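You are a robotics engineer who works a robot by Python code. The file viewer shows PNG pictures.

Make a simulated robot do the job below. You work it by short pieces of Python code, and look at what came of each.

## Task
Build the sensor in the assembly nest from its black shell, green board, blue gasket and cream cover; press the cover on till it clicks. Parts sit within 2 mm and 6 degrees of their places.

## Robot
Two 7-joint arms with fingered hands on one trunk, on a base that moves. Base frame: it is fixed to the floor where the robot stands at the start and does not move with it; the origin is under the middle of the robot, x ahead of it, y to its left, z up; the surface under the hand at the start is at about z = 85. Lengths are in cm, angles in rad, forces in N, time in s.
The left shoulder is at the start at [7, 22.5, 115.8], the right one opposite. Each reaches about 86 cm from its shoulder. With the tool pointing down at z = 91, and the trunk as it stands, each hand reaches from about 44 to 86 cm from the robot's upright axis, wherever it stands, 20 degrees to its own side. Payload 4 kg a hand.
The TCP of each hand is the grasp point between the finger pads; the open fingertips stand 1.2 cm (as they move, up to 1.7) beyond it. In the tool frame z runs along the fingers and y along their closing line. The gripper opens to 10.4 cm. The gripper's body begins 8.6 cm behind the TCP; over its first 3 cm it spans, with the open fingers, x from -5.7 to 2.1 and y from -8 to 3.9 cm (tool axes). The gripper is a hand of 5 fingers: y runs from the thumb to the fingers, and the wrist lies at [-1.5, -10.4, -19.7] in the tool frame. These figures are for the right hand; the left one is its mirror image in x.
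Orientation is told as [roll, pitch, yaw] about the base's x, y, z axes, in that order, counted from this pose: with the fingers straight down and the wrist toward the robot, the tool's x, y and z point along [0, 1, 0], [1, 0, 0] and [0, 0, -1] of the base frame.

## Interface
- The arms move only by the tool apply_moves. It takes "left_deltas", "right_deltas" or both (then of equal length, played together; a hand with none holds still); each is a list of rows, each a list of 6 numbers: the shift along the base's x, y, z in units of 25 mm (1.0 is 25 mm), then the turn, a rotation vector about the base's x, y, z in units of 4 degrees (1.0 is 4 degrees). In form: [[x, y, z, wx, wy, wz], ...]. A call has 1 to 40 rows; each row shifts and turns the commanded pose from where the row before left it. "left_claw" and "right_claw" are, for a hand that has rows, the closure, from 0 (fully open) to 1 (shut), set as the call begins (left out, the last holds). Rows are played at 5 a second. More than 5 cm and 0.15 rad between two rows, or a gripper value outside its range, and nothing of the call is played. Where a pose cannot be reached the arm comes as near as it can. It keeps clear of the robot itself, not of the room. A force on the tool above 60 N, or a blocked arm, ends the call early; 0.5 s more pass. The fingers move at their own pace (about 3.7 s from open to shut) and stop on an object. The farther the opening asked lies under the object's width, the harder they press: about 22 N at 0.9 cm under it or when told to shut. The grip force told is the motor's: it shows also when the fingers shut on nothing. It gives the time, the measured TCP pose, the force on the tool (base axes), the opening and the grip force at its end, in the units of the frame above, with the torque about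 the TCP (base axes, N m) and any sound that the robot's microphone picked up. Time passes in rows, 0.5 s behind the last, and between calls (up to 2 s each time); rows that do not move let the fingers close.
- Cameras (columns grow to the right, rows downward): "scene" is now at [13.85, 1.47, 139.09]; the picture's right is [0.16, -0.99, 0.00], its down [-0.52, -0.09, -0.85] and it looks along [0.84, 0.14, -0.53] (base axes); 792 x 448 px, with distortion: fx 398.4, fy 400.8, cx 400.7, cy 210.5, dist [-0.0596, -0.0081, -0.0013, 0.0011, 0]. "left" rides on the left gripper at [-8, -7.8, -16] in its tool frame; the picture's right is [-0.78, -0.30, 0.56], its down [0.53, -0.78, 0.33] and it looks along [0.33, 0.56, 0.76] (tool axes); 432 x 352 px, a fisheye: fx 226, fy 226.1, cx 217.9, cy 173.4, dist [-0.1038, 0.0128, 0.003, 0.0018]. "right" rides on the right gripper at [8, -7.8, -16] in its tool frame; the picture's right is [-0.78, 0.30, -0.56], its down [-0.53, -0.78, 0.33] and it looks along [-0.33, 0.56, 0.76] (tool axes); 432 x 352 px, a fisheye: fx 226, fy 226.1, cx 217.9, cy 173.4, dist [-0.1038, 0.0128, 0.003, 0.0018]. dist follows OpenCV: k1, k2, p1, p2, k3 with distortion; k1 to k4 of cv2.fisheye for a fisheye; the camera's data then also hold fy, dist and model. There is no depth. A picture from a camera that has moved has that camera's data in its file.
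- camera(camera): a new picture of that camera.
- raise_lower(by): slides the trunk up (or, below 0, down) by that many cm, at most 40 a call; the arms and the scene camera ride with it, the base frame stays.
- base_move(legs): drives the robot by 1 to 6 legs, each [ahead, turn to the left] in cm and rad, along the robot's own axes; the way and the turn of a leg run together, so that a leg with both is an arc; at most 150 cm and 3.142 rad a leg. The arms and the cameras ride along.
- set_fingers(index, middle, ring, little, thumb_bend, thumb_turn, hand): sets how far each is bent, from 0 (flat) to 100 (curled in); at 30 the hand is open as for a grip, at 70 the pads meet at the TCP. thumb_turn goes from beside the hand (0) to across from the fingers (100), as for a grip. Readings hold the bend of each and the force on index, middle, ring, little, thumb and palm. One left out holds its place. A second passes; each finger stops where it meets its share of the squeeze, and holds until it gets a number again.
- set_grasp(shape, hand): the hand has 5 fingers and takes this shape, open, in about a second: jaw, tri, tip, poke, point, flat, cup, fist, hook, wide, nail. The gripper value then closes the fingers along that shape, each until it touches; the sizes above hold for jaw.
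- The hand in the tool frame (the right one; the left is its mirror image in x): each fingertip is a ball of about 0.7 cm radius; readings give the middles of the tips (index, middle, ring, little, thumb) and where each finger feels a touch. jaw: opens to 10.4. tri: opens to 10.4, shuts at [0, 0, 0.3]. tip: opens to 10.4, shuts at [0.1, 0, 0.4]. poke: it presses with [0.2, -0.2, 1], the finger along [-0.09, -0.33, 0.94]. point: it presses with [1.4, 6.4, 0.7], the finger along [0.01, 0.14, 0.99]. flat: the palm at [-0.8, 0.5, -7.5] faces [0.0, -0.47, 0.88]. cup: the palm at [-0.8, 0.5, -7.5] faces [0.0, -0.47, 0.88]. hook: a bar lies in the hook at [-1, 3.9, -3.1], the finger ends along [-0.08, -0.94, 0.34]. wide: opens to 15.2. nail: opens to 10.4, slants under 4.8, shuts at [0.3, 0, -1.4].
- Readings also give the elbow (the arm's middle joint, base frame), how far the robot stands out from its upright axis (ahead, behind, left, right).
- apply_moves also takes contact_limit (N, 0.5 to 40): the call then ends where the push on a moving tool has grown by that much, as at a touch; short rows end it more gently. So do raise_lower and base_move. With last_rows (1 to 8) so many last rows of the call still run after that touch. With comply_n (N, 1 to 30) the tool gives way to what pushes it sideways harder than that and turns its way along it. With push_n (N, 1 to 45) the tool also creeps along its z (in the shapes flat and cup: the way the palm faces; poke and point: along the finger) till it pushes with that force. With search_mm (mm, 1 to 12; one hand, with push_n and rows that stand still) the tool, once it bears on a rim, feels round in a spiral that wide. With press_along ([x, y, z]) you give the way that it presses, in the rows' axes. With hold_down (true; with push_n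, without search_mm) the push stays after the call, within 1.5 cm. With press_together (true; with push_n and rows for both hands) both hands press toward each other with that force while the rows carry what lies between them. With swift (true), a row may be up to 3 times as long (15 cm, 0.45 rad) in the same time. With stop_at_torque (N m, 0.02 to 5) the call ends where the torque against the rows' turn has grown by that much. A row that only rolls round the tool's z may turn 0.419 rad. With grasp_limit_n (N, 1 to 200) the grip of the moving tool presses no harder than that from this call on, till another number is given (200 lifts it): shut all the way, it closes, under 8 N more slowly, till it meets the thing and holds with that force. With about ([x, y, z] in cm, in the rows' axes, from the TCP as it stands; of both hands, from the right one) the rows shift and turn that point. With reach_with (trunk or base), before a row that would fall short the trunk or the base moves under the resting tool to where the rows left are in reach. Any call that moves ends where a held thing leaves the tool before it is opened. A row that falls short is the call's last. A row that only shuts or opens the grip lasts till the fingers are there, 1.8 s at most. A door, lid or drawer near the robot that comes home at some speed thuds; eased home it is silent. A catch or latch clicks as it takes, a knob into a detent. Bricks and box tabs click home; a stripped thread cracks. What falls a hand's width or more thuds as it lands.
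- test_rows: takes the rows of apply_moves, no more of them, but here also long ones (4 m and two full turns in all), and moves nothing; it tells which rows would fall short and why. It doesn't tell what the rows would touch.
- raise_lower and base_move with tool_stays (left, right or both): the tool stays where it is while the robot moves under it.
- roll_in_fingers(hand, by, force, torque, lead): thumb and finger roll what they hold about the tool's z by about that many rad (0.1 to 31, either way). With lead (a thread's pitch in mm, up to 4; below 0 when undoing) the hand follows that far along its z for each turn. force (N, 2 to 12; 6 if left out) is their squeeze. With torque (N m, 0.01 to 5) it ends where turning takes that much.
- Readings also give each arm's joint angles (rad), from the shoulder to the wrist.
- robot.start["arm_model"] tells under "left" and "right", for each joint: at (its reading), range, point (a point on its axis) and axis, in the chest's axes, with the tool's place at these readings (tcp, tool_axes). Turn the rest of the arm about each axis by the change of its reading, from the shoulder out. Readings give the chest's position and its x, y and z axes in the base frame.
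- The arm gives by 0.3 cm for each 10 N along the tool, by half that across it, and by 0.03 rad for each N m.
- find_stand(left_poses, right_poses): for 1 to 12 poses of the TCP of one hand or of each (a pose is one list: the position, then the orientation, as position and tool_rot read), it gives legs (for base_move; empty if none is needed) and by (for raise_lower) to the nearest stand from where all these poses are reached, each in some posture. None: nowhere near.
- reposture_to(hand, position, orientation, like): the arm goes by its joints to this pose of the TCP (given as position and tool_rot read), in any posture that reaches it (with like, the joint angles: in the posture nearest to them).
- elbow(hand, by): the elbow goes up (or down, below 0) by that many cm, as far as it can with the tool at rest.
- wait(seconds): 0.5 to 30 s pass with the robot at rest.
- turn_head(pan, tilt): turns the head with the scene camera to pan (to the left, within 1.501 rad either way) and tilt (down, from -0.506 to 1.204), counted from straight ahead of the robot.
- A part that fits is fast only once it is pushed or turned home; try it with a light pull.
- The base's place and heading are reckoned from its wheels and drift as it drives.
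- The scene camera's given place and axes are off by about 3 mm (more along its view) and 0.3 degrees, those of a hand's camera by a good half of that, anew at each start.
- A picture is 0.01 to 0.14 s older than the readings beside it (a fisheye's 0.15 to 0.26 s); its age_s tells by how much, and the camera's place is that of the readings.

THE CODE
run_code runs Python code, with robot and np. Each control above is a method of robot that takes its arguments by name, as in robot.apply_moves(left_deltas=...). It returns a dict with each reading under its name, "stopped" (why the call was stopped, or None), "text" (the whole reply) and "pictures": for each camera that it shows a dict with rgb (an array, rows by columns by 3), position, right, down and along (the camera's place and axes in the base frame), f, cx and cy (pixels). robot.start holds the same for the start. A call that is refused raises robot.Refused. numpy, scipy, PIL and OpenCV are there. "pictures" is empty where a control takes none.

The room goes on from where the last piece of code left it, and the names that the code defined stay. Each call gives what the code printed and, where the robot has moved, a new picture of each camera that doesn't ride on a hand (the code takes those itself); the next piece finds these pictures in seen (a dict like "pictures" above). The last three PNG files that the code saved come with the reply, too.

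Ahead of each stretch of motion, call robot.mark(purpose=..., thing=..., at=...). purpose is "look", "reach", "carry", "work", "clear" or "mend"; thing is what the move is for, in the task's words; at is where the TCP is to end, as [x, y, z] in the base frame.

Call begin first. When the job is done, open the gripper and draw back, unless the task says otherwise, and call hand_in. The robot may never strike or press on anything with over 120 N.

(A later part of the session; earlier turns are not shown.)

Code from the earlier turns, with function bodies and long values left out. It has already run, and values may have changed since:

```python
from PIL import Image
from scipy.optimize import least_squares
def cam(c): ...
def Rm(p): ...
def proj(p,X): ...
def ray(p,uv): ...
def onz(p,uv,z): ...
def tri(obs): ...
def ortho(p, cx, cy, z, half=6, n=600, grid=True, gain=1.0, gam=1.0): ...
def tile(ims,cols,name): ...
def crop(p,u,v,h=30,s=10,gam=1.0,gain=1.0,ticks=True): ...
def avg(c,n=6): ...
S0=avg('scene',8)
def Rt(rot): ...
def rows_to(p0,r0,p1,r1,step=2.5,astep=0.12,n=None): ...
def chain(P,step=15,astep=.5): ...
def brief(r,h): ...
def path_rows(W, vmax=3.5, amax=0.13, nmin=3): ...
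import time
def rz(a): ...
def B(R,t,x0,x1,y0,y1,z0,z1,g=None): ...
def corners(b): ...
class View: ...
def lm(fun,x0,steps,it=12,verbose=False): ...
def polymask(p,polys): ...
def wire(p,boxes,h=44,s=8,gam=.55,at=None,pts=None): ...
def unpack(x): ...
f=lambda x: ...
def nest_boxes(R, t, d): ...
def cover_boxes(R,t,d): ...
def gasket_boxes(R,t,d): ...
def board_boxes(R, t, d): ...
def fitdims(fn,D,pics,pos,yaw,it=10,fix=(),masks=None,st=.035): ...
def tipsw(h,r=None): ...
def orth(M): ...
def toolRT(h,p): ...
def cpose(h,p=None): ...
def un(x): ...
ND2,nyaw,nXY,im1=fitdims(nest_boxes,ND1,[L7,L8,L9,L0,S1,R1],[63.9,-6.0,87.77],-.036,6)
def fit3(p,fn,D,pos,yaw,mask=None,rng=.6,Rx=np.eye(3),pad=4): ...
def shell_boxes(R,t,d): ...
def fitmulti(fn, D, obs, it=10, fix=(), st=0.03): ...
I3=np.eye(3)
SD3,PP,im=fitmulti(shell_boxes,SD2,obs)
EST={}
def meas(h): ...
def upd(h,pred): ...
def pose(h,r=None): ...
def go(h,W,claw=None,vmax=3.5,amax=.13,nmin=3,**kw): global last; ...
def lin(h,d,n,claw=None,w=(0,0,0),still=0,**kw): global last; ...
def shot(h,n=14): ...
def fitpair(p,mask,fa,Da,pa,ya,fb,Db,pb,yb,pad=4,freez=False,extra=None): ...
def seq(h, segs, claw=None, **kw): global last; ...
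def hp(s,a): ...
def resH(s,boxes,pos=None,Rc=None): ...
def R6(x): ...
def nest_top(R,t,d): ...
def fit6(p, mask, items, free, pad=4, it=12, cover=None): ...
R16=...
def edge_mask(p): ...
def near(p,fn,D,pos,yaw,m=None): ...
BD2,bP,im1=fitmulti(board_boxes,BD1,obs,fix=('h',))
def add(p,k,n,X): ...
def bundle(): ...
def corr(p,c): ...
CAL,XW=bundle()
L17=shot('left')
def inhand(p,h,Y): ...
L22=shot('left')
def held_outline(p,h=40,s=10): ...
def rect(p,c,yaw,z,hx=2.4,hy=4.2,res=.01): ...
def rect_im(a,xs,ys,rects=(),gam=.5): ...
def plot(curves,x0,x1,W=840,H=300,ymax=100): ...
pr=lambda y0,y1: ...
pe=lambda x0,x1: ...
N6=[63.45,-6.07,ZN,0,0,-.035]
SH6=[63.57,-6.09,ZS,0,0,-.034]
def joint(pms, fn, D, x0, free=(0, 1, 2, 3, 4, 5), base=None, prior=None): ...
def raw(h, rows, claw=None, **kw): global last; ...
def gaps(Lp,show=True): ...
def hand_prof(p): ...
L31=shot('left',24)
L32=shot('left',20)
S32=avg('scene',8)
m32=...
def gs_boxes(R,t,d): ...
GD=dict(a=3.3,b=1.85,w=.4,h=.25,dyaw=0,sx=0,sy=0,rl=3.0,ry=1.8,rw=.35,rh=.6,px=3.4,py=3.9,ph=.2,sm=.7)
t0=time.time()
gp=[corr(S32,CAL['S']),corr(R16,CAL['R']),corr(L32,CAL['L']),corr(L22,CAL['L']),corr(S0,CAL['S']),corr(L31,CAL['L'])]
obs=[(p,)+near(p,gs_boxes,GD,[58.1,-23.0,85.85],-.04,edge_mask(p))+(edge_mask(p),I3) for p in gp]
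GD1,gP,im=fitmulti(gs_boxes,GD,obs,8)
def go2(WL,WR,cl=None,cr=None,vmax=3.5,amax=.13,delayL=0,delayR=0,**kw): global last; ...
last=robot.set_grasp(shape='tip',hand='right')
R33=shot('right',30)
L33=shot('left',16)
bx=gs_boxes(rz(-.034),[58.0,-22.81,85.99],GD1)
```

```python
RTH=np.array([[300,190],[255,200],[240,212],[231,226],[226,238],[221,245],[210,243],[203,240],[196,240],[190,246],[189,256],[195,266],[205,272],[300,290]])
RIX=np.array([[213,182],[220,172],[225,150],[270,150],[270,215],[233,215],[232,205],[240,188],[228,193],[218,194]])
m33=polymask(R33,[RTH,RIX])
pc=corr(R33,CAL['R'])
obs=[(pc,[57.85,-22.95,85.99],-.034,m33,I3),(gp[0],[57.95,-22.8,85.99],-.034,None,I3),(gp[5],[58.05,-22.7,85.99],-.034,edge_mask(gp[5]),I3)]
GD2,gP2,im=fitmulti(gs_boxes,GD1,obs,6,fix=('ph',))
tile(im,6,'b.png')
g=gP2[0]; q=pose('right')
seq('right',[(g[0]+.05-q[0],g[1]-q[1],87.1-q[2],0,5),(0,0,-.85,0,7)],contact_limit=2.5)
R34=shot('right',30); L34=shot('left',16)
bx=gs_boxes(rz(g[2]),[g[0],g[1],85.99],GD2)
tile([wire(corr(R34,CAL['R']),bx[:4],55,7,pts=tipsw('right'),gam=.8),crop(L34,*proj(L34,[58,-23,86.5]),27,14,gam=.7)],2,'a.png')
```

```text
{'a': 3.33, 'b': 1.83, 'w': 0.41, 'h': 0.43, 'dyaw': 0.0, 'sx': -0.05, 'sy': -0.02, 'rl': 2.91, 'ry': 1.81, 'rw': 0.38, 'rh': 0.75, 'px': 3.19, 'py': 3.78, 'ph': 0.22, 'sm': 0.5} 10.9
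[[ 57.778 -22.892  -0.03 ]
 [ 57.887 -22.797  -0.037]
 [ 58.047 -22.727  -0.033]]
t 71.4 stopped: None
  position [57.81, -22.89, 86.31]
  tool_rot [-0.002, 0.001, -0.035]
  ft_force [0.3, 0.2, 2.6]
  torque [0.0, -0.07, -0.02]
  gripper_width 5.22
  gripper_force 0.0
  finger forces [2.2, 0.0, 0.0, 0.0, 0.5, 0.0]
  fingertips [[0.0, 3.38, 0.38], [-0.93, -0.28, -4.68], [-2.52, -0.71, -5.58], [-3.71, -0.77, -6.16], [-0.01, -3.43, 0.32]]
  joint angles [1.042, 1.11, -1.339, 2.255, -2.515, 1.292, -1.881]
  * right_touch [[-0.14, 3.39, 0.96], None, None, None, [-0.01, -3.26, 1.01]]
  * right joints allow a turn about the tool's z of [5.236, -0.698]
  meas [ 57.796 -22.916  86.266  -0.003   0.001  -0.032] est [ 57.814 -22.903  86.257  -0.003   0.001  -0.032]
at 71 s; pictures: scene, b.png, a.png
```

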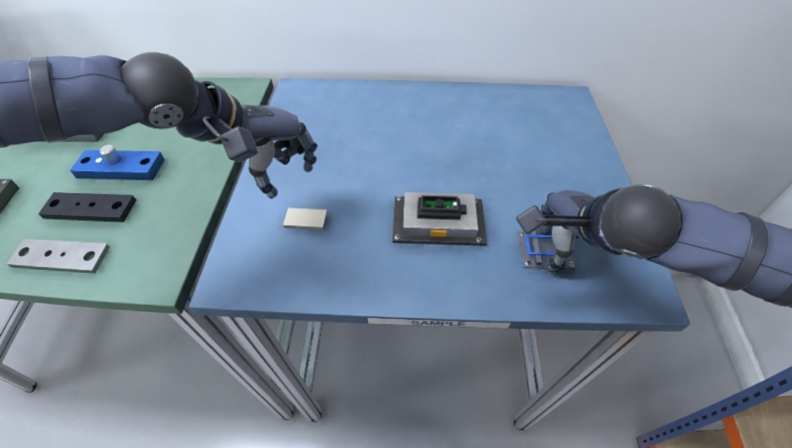

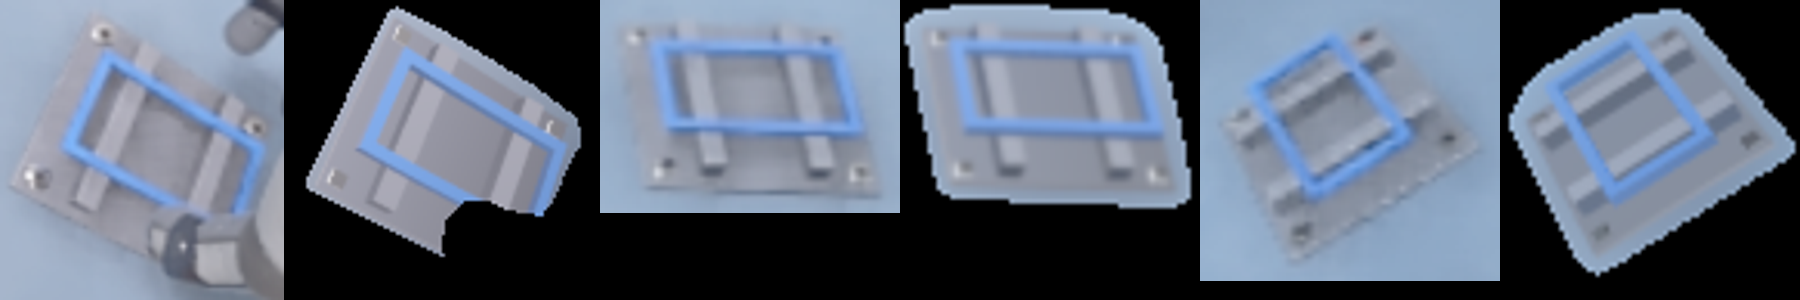

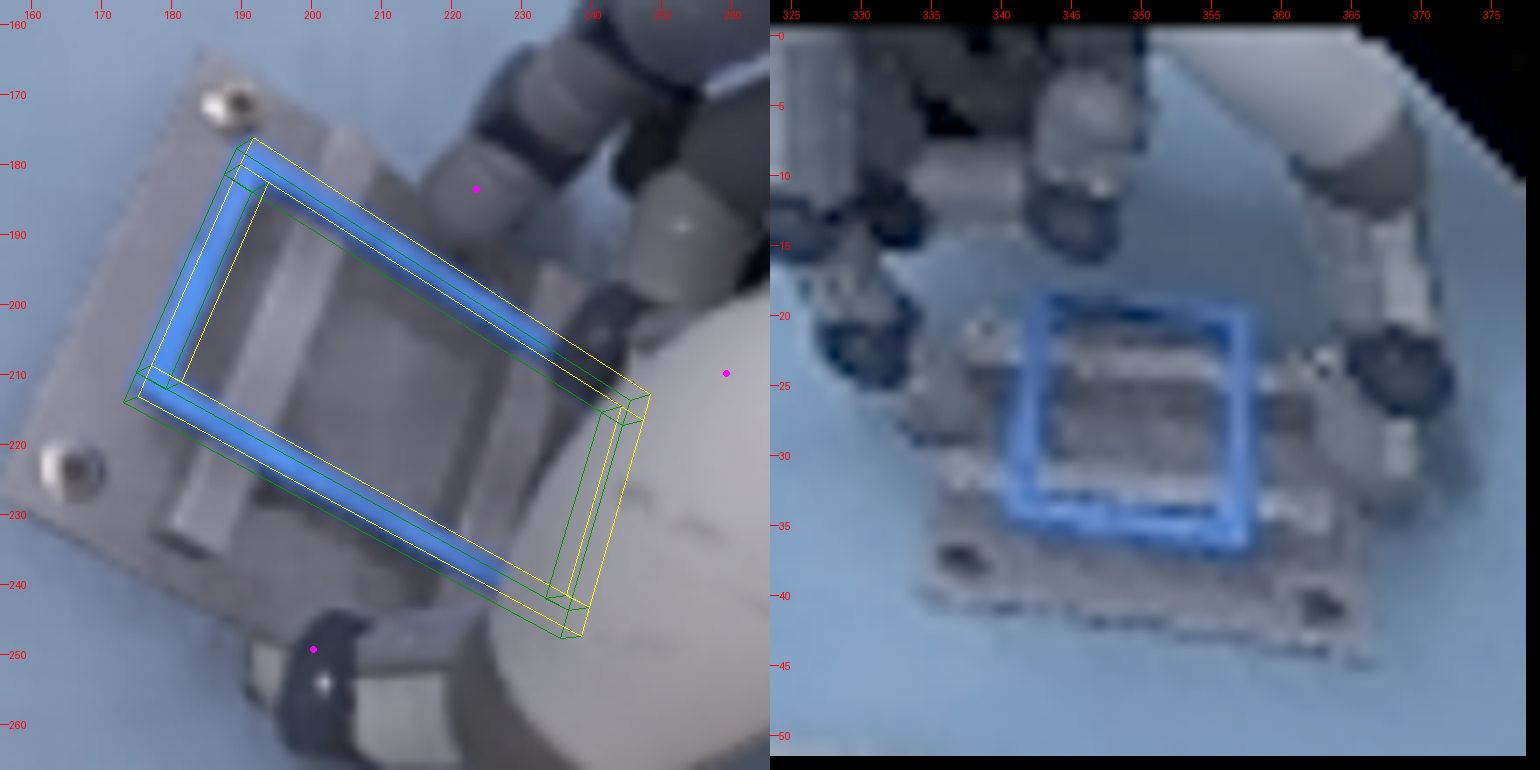

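```python
seq('right',[(-.03,0,.35,0,1)])
lin('right',[0,0,0],2,claw=1.0,grasp_limit_n=4)
R35=shot('right',24)
robot.mark(purpose='carry',thing='blue gasket',at=[63.4,-6.2,89.3])
lin('right',[0,0,.8],2)
R36=shot('right',24); L36=shot('left',16); S36=avg('scene',6)
tile([crop(R35,208,213,50,6,gam=.8),crop(R36,208,213,50,6,gam=.8),crop(L36,350,25,25,12,gam=.7),crop(S36,550,238,37,8,gam=.8)],2,'a.png')
```

```text
t 72.0 stopped: None
  position [57.64, -22.9, 86.54]
  tool_rot [-0.002, 0.003, -0.035]
  ft_force [-0.6, 0.6, 0.5]
  torque [0.0, 0.03, 0.0]
  gripper_width 5.22
  gripper_force 0.0
  finger forces [0.2, 0.0, 0.0, 0.0, 0.0, 0.1]
  fingertips [[-0.07, 3.3, 0.35], [-0.93, -0.28, -4.68], [-2.52, -0.71, -5.58], [-3.71, -0.77, -6.16], [-0.01, -3.43, 0.32]]
  joint angles [1.044, 1.112, -1.335, 2.26, -2.508, 1.299, -1.881]
  * right joints allow a turn about the tool's z of [5.236, -0.698]
  meas [ 57.7   -22.85   86.537  -0.002   0.003  -0.033] est [ 57.746 -22.879  86.576  -0.002   0.003  -0.033]
t 73.7 stopped: None
  position [57.63, -22.92, 86.52]
  tool_rot [-0.004, 0.005, -0.035]
  ft_force [0.0, -0.1, 0.6]
  torque [-0.02, 0.0, 0.02]
  gripper_width 2.41
  gripper_force 3.8
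  finger forces [0.0, 0.0, 0.0, 0.1, 0.1, 0.1]
  fingertips [[0.08, 1.4, 0.27], [-0.89, -0.38, -5.35], [-2.41, -0.71, -6.07], [-3.62, -0.79, -6.66], [0.1, -1.65, 0.16]]
  joint angles [1.044, 1.114, -1.335, 2.26, -2.508, 1.299, -1.881]
  * left_mean force [-0.02, -0.22, -0.22]
  * right_mean force [0.21, 0.04, 0.93]
  * right joints allow a turn about the tool's z of [5.236, -0.698]
  meas [ 57.691 -22.866  86.515  -0.003   0.004  -0.033] est [ 57.721 -22.873  86.549  -0.003   0.004  -0.033]
t 74.6 stopped: None
  position [57.69, -23.0, 87.42]
  tool_rot [-0.002, 0.003, -0.035]
  ft_force [0.6, -0.2, 0.5]
  torque [0.02, 0.02, -0.01]
  gripper_width 0.52
  gripper_force 0.1
  finger forces [0.1, 0.0, 0.0, 0.0, 0.0, 0.0]
  fingertips [[0.09, 0.77, 0.36], [-0.97, -0.36, -4.68], [-2.36, -0.66, -5.48], [-3.56, -0.86, -6.15], [0.05, -1.04, 0.35]]
  joint angles [1.061, 1.115, -1.323, 2.269, -2.484, 1.312, -1.89]
  * right joints allow a turn about the tool's z of [5.236, -0.698]
  meas [ 57.702 -22.958  87.475  -0.003   0.003  -0.033] est [ 57.713 -22.911  87.405  -0.003   0.003  -0.033]
at 75 s; pictures: scene, a.png
```

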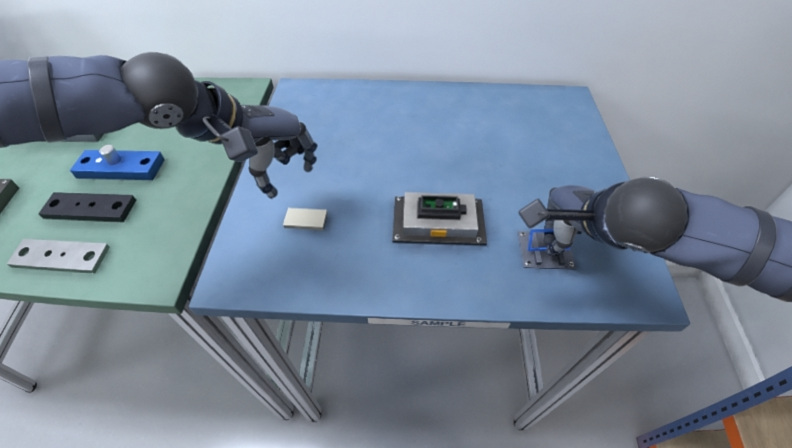

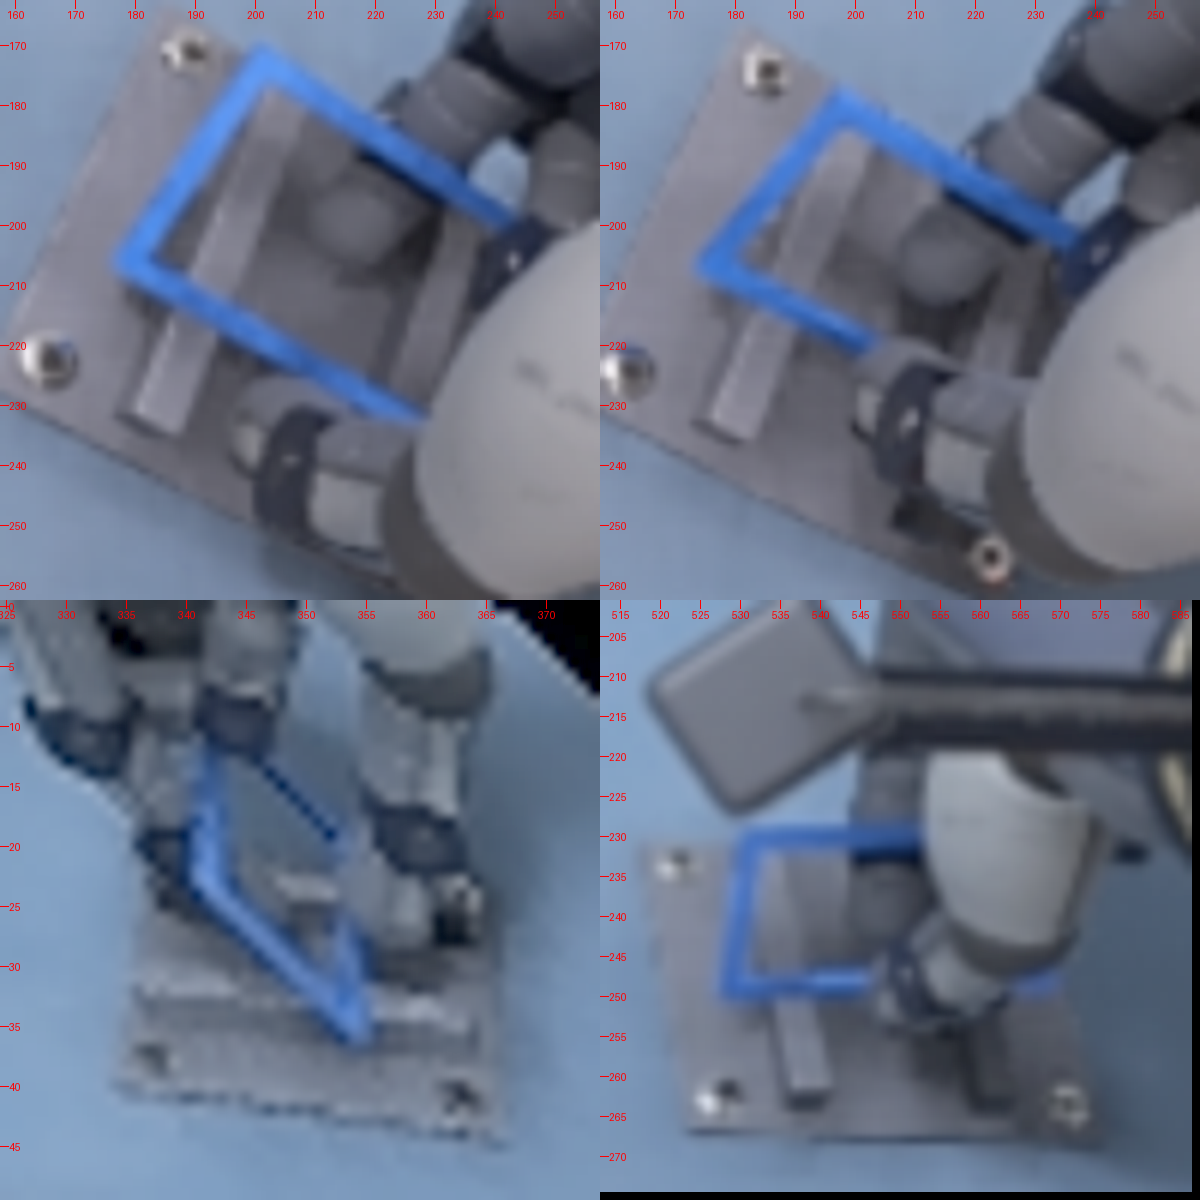

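```python
def bluemask(p,thr=35):
    a=p['rgb'].astype(int); return (a[...,2]-a[...,0])>thr
def stand_boxes(R,t,d): return gs_boxes(R,t,d)[4:]
m36=polymask(R33,[np.array([[300,190],[255,200],[240,212],[231,224],[215,221],[205,218],[199,228],[203,243],[210,252],[300,290]]),np.array([[232,196],[245,180],[270,180],[270,215],[233,215]])])
ST6=[57.78,-22.89,86.04,0,0,-.032]
Y,im=fit6(corr(R36,CAL['R']),m36,[[stand_boxes,GD2,ST6],[gasket_boxes,GD2,[58.2,-22.9,87.3,0,-.75,-.03]]],[(0,1),(0,1,2,3,4,5)])
print(np.array([[-1.83,0,0],[1.83,0,0]])@R6(Y[1]).T+Y[1][:3])
# flat gasket: thickness and height from the close view and the left camera's low view
m34=polymask(R33,[RTH,RIX])
obs=[(corr(R34,CAL['R']),[57.78,-22.89,86.04],-.032,m34,I3),(corr(R33,CAL['R']),[57.78,-22.89,86.04],-.032,m33,I3)]
GD3,gP3,im2=fitmulti(gs_boxes,GD2,obs,6,fix=('ph','dyaw','sm'))
tile(im+im2,4,'b.png')
a,xs,ys=rect(corr(R34,CAL['R']),gP3[0][:2],gP3[0][2],86.04+GD3['h'],3.9,4.6)
pr=lambda y0,y1:a[:,(ys>y0)&(ys<y1)].mean(1); pe=lambda x0,x1:a[(xs>x0)&(xs<x1)].mean(0)
p1,p2,p3=pr(-.3,1.0),pr(1.8,2.2),pe(-1,1)
tile([rect_im(a,xs,ys,[(GD3['b'],GD3['a'],'red')],gam=.8),plot([(xs,p1[:,2],'blue'),(xs,p1[:,0],'red'),(xs,p2[:,2],'cyan'),(xs,p2[:,0],'magenta')],-2.5,-1.0,ymax=260,H=400),plot([(xs,p1[:,2],'blue'),(xs,p1[:,0],'red'),(xs,p2[:,2],'cyan'),(xs,p2[:,0],'magenta')],.8,2.3,ymax=260,H=400),plot([(ys,p3[:,2],'blue'),(ys,p3[:,0],'red')],2.5,4,ymax=260,H=400)],2,'a.png')
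```

```text
[ 57.845 -22.898  86.04    0.      0.     -0.032]
   [ 58.35  -22.952  87.062   0.05   -0.906  -0.014]
   e 5.45
[[ 57.221 -22.936  85.622]
 [ 59.479 -22.968  88.503]]
{'a': 3.29, 'b': 1.79, 'w': 0.38, 'h': 0.45, 'dyaw': 0.0, 'sx': 0.03, 'sy': -0.03, 'rl': 2.94, 'ry': 1.81, 'rw': 0.38, 'rh': 0.78, 'px': 3.18, 'py': 3.75, 'ph': 0.22, 'sm': 0.5} 12.8
[[ 57.771 -22.755  -0.029]
 [ 57.744 -22.86   -0.03 ]]
at 75 s; pictures: b.png, a.png
```

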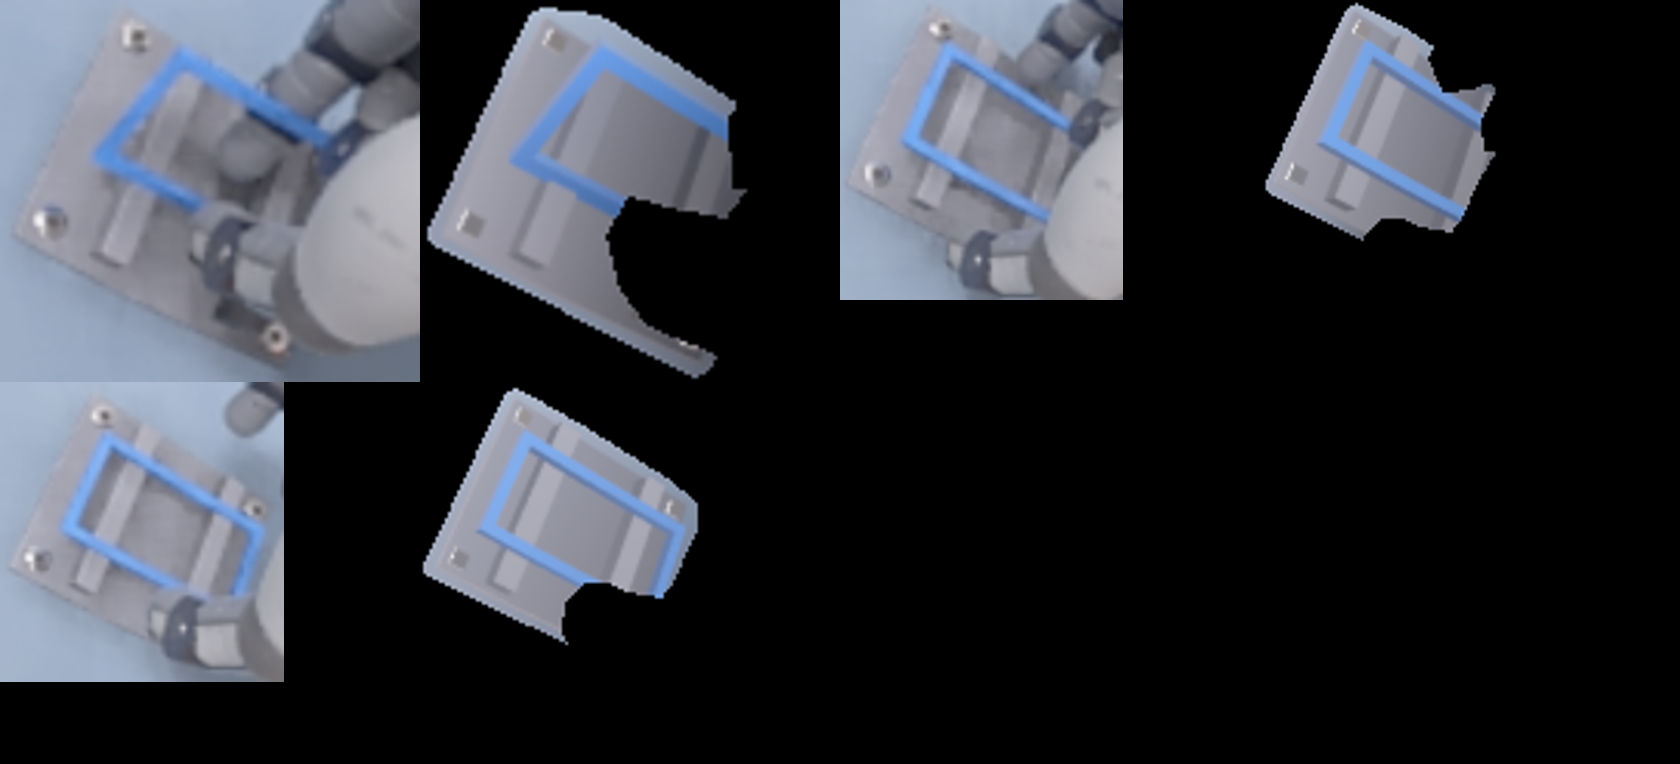

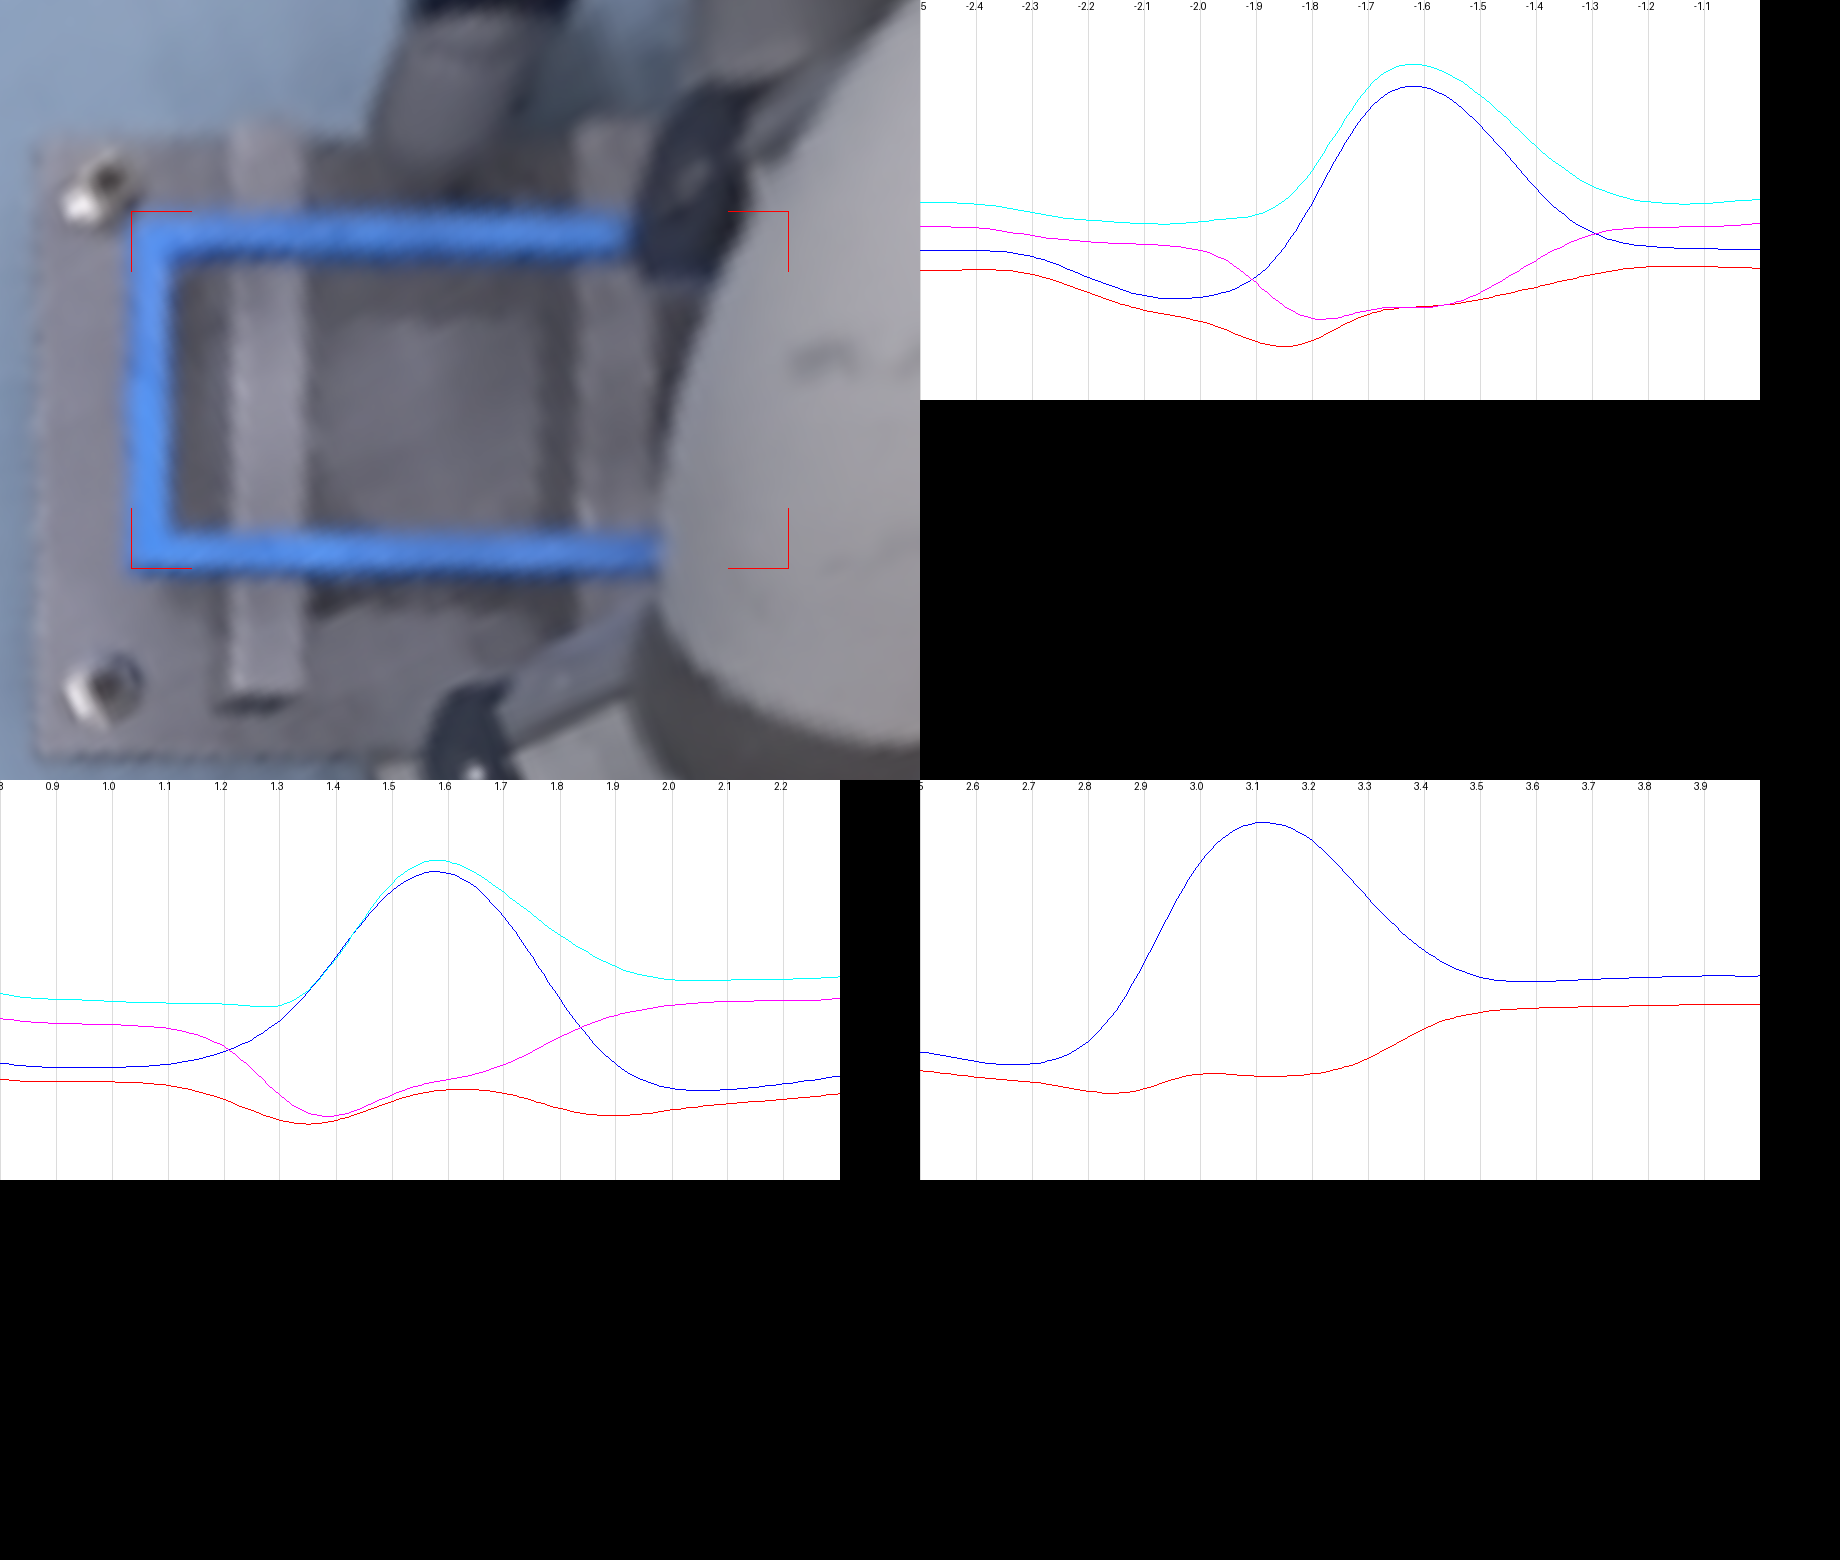

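```python
robot.mark(purpose='mend',thing='blue gasket',at=[58.2,-22.85,86.75])
seq('right',[(0,0,0,0,3),(.1,0,-.62,0,4),(.2,0,0,0,3)],claw=.45)
R37=shot('right',24); L37=shot('left',20); S37=avg('scene',6)
GD3.update(h=.34,w=.36,b=1.78,rh=.82)
tile([crop(R37,208,213,50,7,gam=.8),crop(L37,350,25,25,14,gam=.7)],2,'a.png')
```

```text
t 77.7 stopped: None
  position [58.2, -23.01, 87.14]
  tool_rot [-0.005, -0.003, -0.031]
  ft_force [3.7, 1.0, 8.9]
  torque [-0.08, 0.02, 0.02]
  gripper_width 5.82
  gripper_force 0.0
  finger forces [0.0, 8.1, 0.0, 0.0, 0.0, 0.0]
  fingertips [[0.0, 3.61, 0.4], [-0.97, -0.36, -4.68], [-2.36, -0.66, -5.48], [-3.56, -0.86, -6.15], [0.02, -3.8, 0.29]]
  joint angles [1.058, 1.107, -1.325, 2.253, -2.492, 1.306, -1.895]
  * right_touch [None, [-0.96, 0.59, -2.28], None, None, None]
  * right joints allow a turn about the tool's z of [5.236, -0.698]
  meas [ 58.256 -22.891  87.12   -0.004  -0.003  -0.031] est [ 58.122 -22.902  86.936  -0.004  -0.003  -0.031]
at 78 s; pictures: scene, a.png
```

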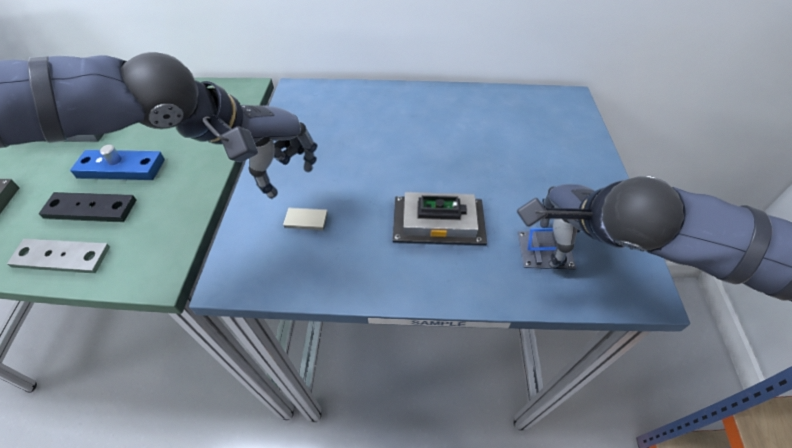

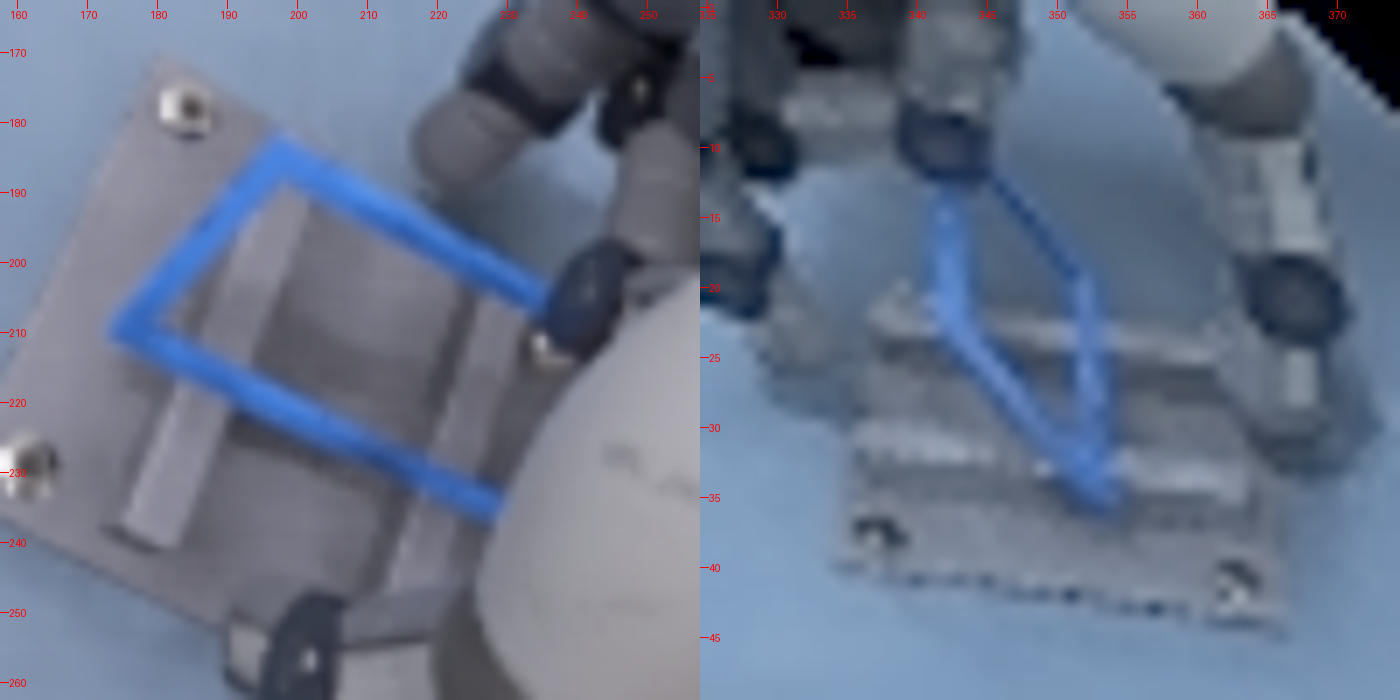

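```python
EST['right'][:3]=[58.01,-22.91,86.785]
seq('right',[(.12,0,.2,0,5),(.3,0,.2,0,3)],claw=.74)
R38=shot('right',20); L38=shot('left',20)
tile([crop(R38,208,213,50,7,gam=.8),crop(L38,350,25,25,14,gam=.7)],2,'a.png')
```

```text
t 80.1 stopped: None
  position [58.35, -22.92, 87.02]
  tool_rot [-0.003, 0.003, -0.033]
  ft_force [0.7, -0.5, 0.9]
  torque [-0.02, 0.02, 0.01]
  gripper_width 2.72
  gripper_force 0.0
  finger forces [0.0, 0.0, 0.0, 0.1, 0.0, 0.1]
  fingertips [[-0.01, 2.17, 0.38], [-0.86, -0.32, -4.76], [-2.55, -0.69, -5.45], [-3.58, -0.79, -6.21], [0.09, -2.1, 0.31]]
  joint angles [1.061, 1.103, -1.323, 2.243, -2.482, 1.304, -1.901]
  * right joints allow a turn about the tool's z of [5.236, -0.698]
  meas [ 58.434 -22.875  87.033  -0.003   0.003  -0.032] est [ 58.432 -22.894  87.116  -0.003   0.003  -0.032]
at 80 s; pictures: scene, a.png
```

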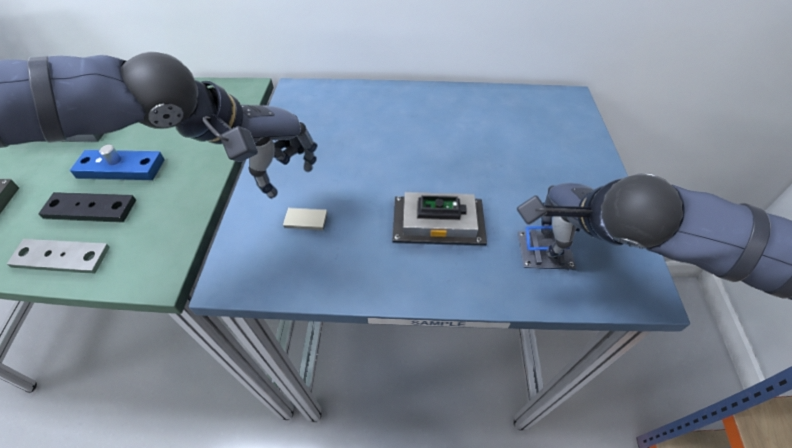

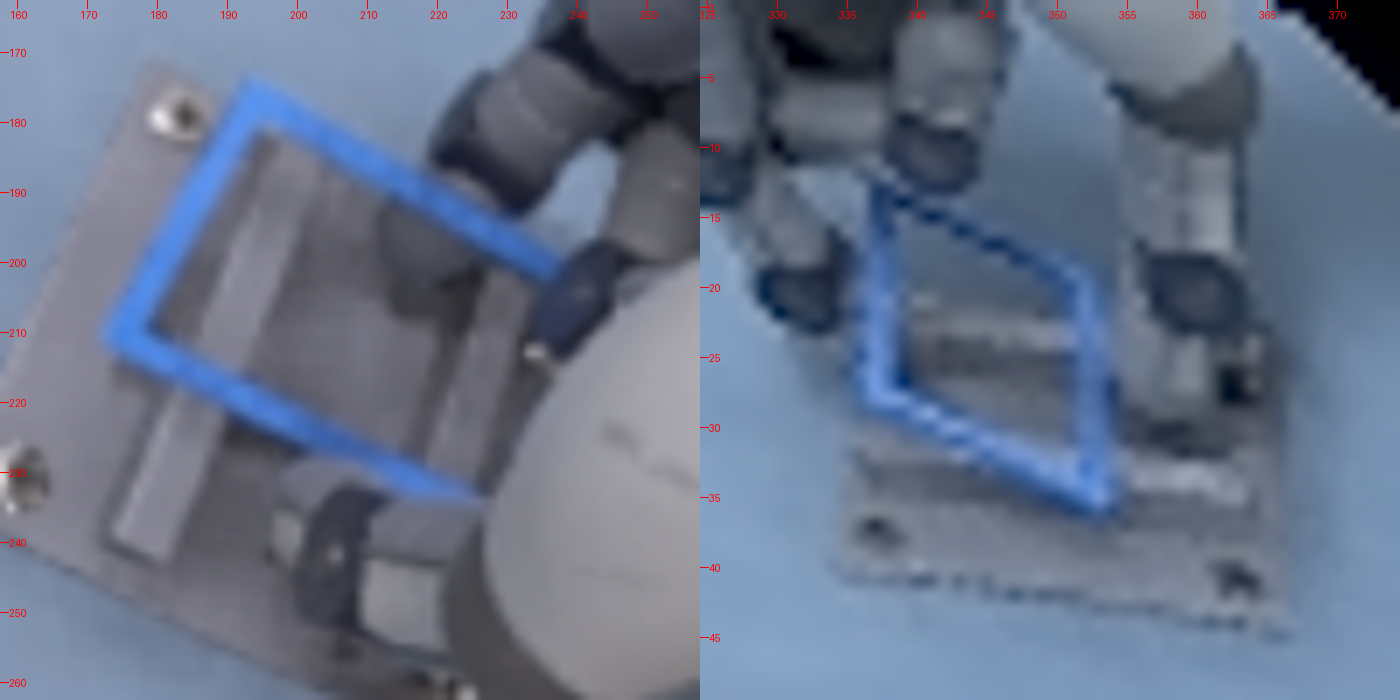

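```python
EST['right'][2]=87.08
seq('right',[(.15,0,-.3,0,4)],claw=.52)
R39=shot('right',24); L39=shot('left',24)
Y,im=fit6(corr(R39,CAL['R']),m34,[[stand_boxes,GD3,[57.78,-22.85,86.17,0,0,-.032]],[gasket_boxes,GD3,[58.65,-22.85,86.17,0,0,-.03]]],[(0,1),(0,1,5)]); G39=Y[1]
tile([wire(corr(R39,CAL['R']),gasket_boxes(R6(G39),G39[:3],GD3),50,7,gam=.8,pts=tipsw('right')),wire(corr(L39,CAL['L']),gasket_boxes(R6(G39),G39[:3],GD3),25,14,gam=.7,pts=tipsw('right'))],2,'a.png')
```

```text
t 81.6 stopped: None
  position [58.47, -23.0, 86.98]
  tool_rot [-0.003, 0.003, -0.033]
  ft_force [0.3, -0.5, -0.1]
  torque [0.0, -0.01, -0.03]
  gripper_width 4.85
  gripper_force 0.1
  finger forces [0.1, 0.0, 0.0, 0.1, 0.1, 0.0]
  fingertips [[-0.06, 3.22, 0.46], [-0.86, -0.32, -4.76], [-2.55, -0.69, -5.45], [-3.58, -0.79, -6.21], [-0.08, -3.32, 0.3]]
  joint angles [1.056, 1.1, -1.326, 2.234, -2.487, 1.297, -1.902]
  * right joints allow a turn about the tool's z of [5.236, -0.698]
  meas [ 58.594 -23.044  86.911  -0.003   0.002  -0.032] est [ 58.587 -22.962  86.839  -0.003   0.002  -0.032]
   [ 57.736 -22.758  86.17    0.      0.     -0.032]
   [ 58.748 -22.735  86.17    0.      0.      0.013]
   e 4.87
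at 82 s; pictures: scene, a.png
```

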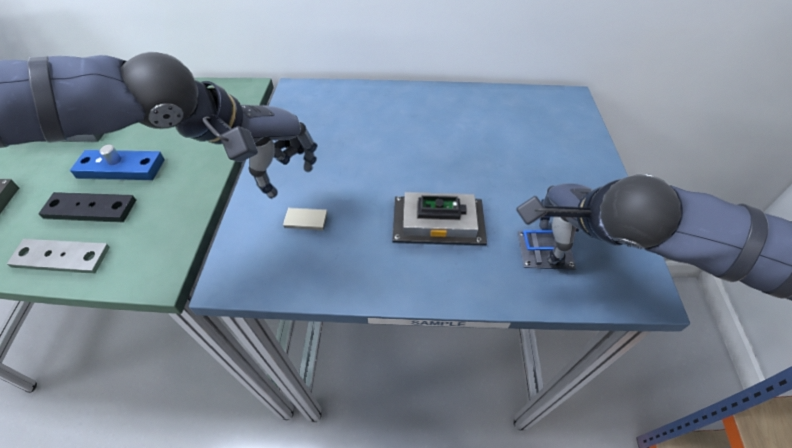

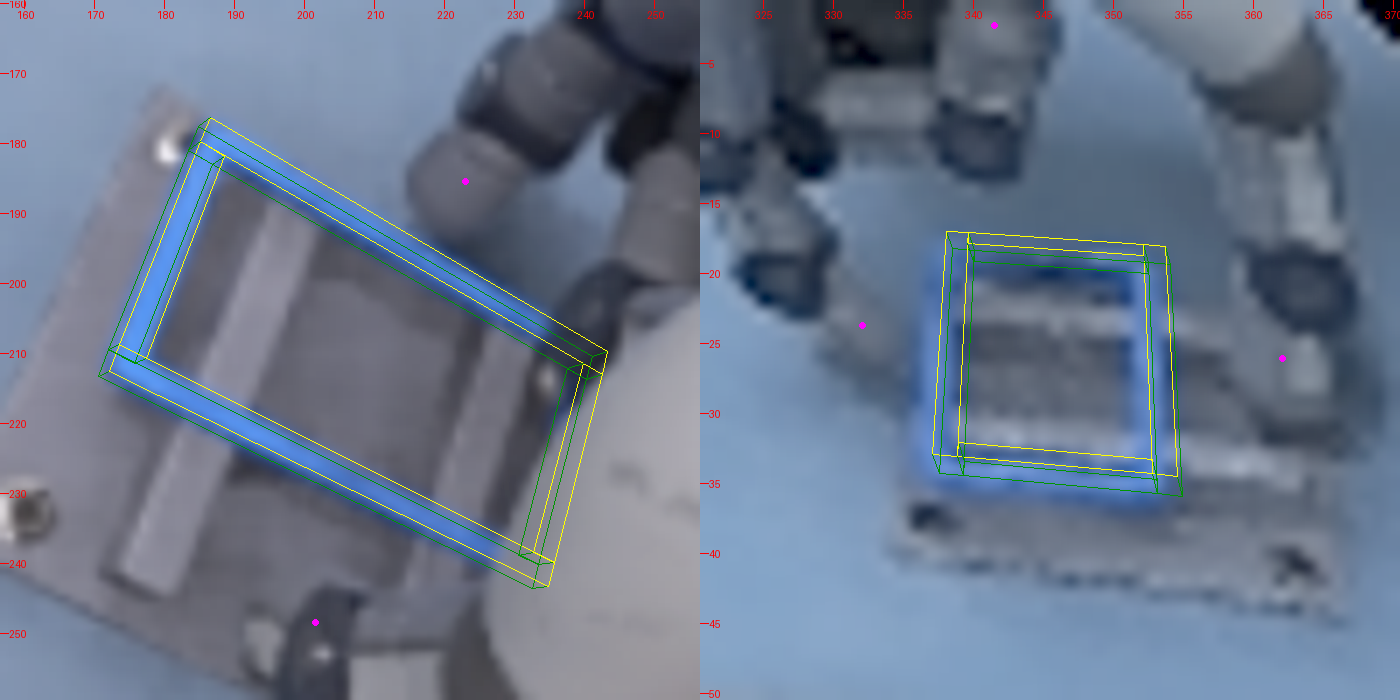

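```python
for nm,p,g0,m in (('33',R33,[57.75,-22.8,86.17,0,0,-.03],m33),('34',R34,[57.75,-22.75,86.17,0,0,-.03],m34),('39',R39,G39,m34)):
    Y,im=fit6(corr(p,CAL['R']),m,[[stand_boxes,GD3,[57.75,-22.8,86.17,0,0,-.032]],[gasket_boxes,GD3,g0]],[(0,1,2,5),(0,1,2,5)])
    print(nm,'tool',p['est'][:3],'tool-stand',p['est'][:3]-Y[0][:3],'tool-gasket',p['est'][:3]-Y[1][:3])
def shift(a,b,box):
    u0,v0,u1,v1=box; f=lambda p:np.sqrt(p['rgb'].astype(np.float32).mean(2))
    A,Bm=f(a),f(b); T=A[v0:v1,u0:u1]; U,V=np.meshgrid(np.arange(u0,u1),np.arange(v0,v1))
    from scipy.ndimage import map_coordinates
    def r(s):
        W=map_coordinates(Bm,[V+s[1],U+s[0]],order=1,mode='nearest'); return ((W-W.mean())/W.std()-(T-T.mean())/T.std()).ravel()
    s0=min(((np.sum(r([i,j])**2),i,j) for i in range(-7,8) for j in range(-7,8)))[1:]
    return least_squares(r,np.array(s0)+.1,diff_step=.02).x
s=shift(L34,L39,(339,7,352,18)); P=np.array([58.4,-23.8,89.3]); pc=corr(L39,CAL['L'])
J=np.stack([proj(pc,P+e)-proj(pc,P) for e in np.eye(3)],1); print(s,J,np.linalg.solve(J[:,[0,2]],s))
```

```text
[ 57.716 -22.837  86.144   0.      0.     -0.028]
   [ 57.775 -22.925  86.053   0.      0.     -0.031]
   e 4.72
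33 tool [ 58.053 -22.762  89.47 ] tool-stand [0.337 0.075 3.326] tool-gasket [0.278 0.163 3.417]
   [ 57.754 -22.725  86.14    0.      0.     -0.028]
   [ 57.772 -22.786  86.132   0.      0.     -0.034]
   e 4.89
34 tool [ 57.814 -22.903  86.257] tool-stand [ 0.06  -0.178  0.117] tool-gasket [ 0.041 -0.117  0.125]
   [ 57.764 -22.789  86.101   0.      0.     -0.026]
   [ 58.731 -22.721  86.207   0.      0.      0.013]
   e 4.8
39 tool [ 58.587 -22.962  86.839] tool-stand [ 0.823 -0.173  0.738] tool-gasket [-0.144 -0.241  0.632]
[-4.859 -2.562] [[-4.746 -0.038 -1.378]
 [-0.269  2.244 -4.051]] [0.857 0.576]
at 82 s; pictures: none, as the robot has not moved
```

```python
raw('right',[(.2,.24,-.2,0,-.018,.044,3)],claw=.63)
R40=shot('right',24); L40=shot('left',24)
m40=polymask(R33,[RTH,RTH+[2,-7],RIX,RIX+[-2,5]])
Y,im=fit6(corr(R40,CAL['R']),m40,[[stand_boxes,GD3,[57.75,-22.8,86.14,0,0,-.03]],[gasket_boxes,GD3,G39]],[(0,1,2,5),(0,1,2,5)])
p=R40; print('tool',p['est'][:3],'tool-stand',p['est'][:3]-Y[0][:3],'tool-gasket',p['est'][:3]-Y[1][:3])
s=shift(L34,L40,(339,7,352,18)); print(np.linalg.solve(J[:,[0,2]],s-J[:,1]*.22))
tile([crop(R40,208,213,50,7,gam=.8),crop(L40,347,25,25,14,gam=.7)],2,'a.png')
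```

```text
t 82.7 stopped: None
  position [58.79, -22.75, 86.49]
  tool_rot [-0.002, -0.022, 0.009]
  ft_force [0.5, 0.3, 0.0]
  torque [0.02, -0.01, -0.02]
  gripper_width 4.0
  gripper_force 0.1
  finger forces [0.1, 0.0, 0.1, 0.0, 0.0, 0.0]
  fingertips [[0.06, 2.64, 0.38], [-0.86, -0.39, -4.62], [-2.55, -0.69, -5.45], [-3.64, -0.86, -6.06], [0.0, -2.67, 0.23]]
  joint angles [1.045, 1.105, -1.333, 2.234, -2.519, 1.255, -1.923]
  * right joints allow a turn about the tool's z of [5.236, -0.698]
  meas [ 58.951 -22.712  86.57   -0.002  -0.022   0.009] est [ 58.861 -22.717  86.608  -0.002  -0.022   0.009]
   [ 57.754 -22.872  86.193   0.      0.     -0.033]
   [ 58.631 -22.798  86.251   0.      0.      0.021]
   e 4.71
tool [ 58.861 -22.717  86.608] tool-stand [1.107 0.155 0.415] tool-gasket [0.23  0.081 0.357]
[0.989 0.276]
at 83 s; pictures: scene, a.png
```

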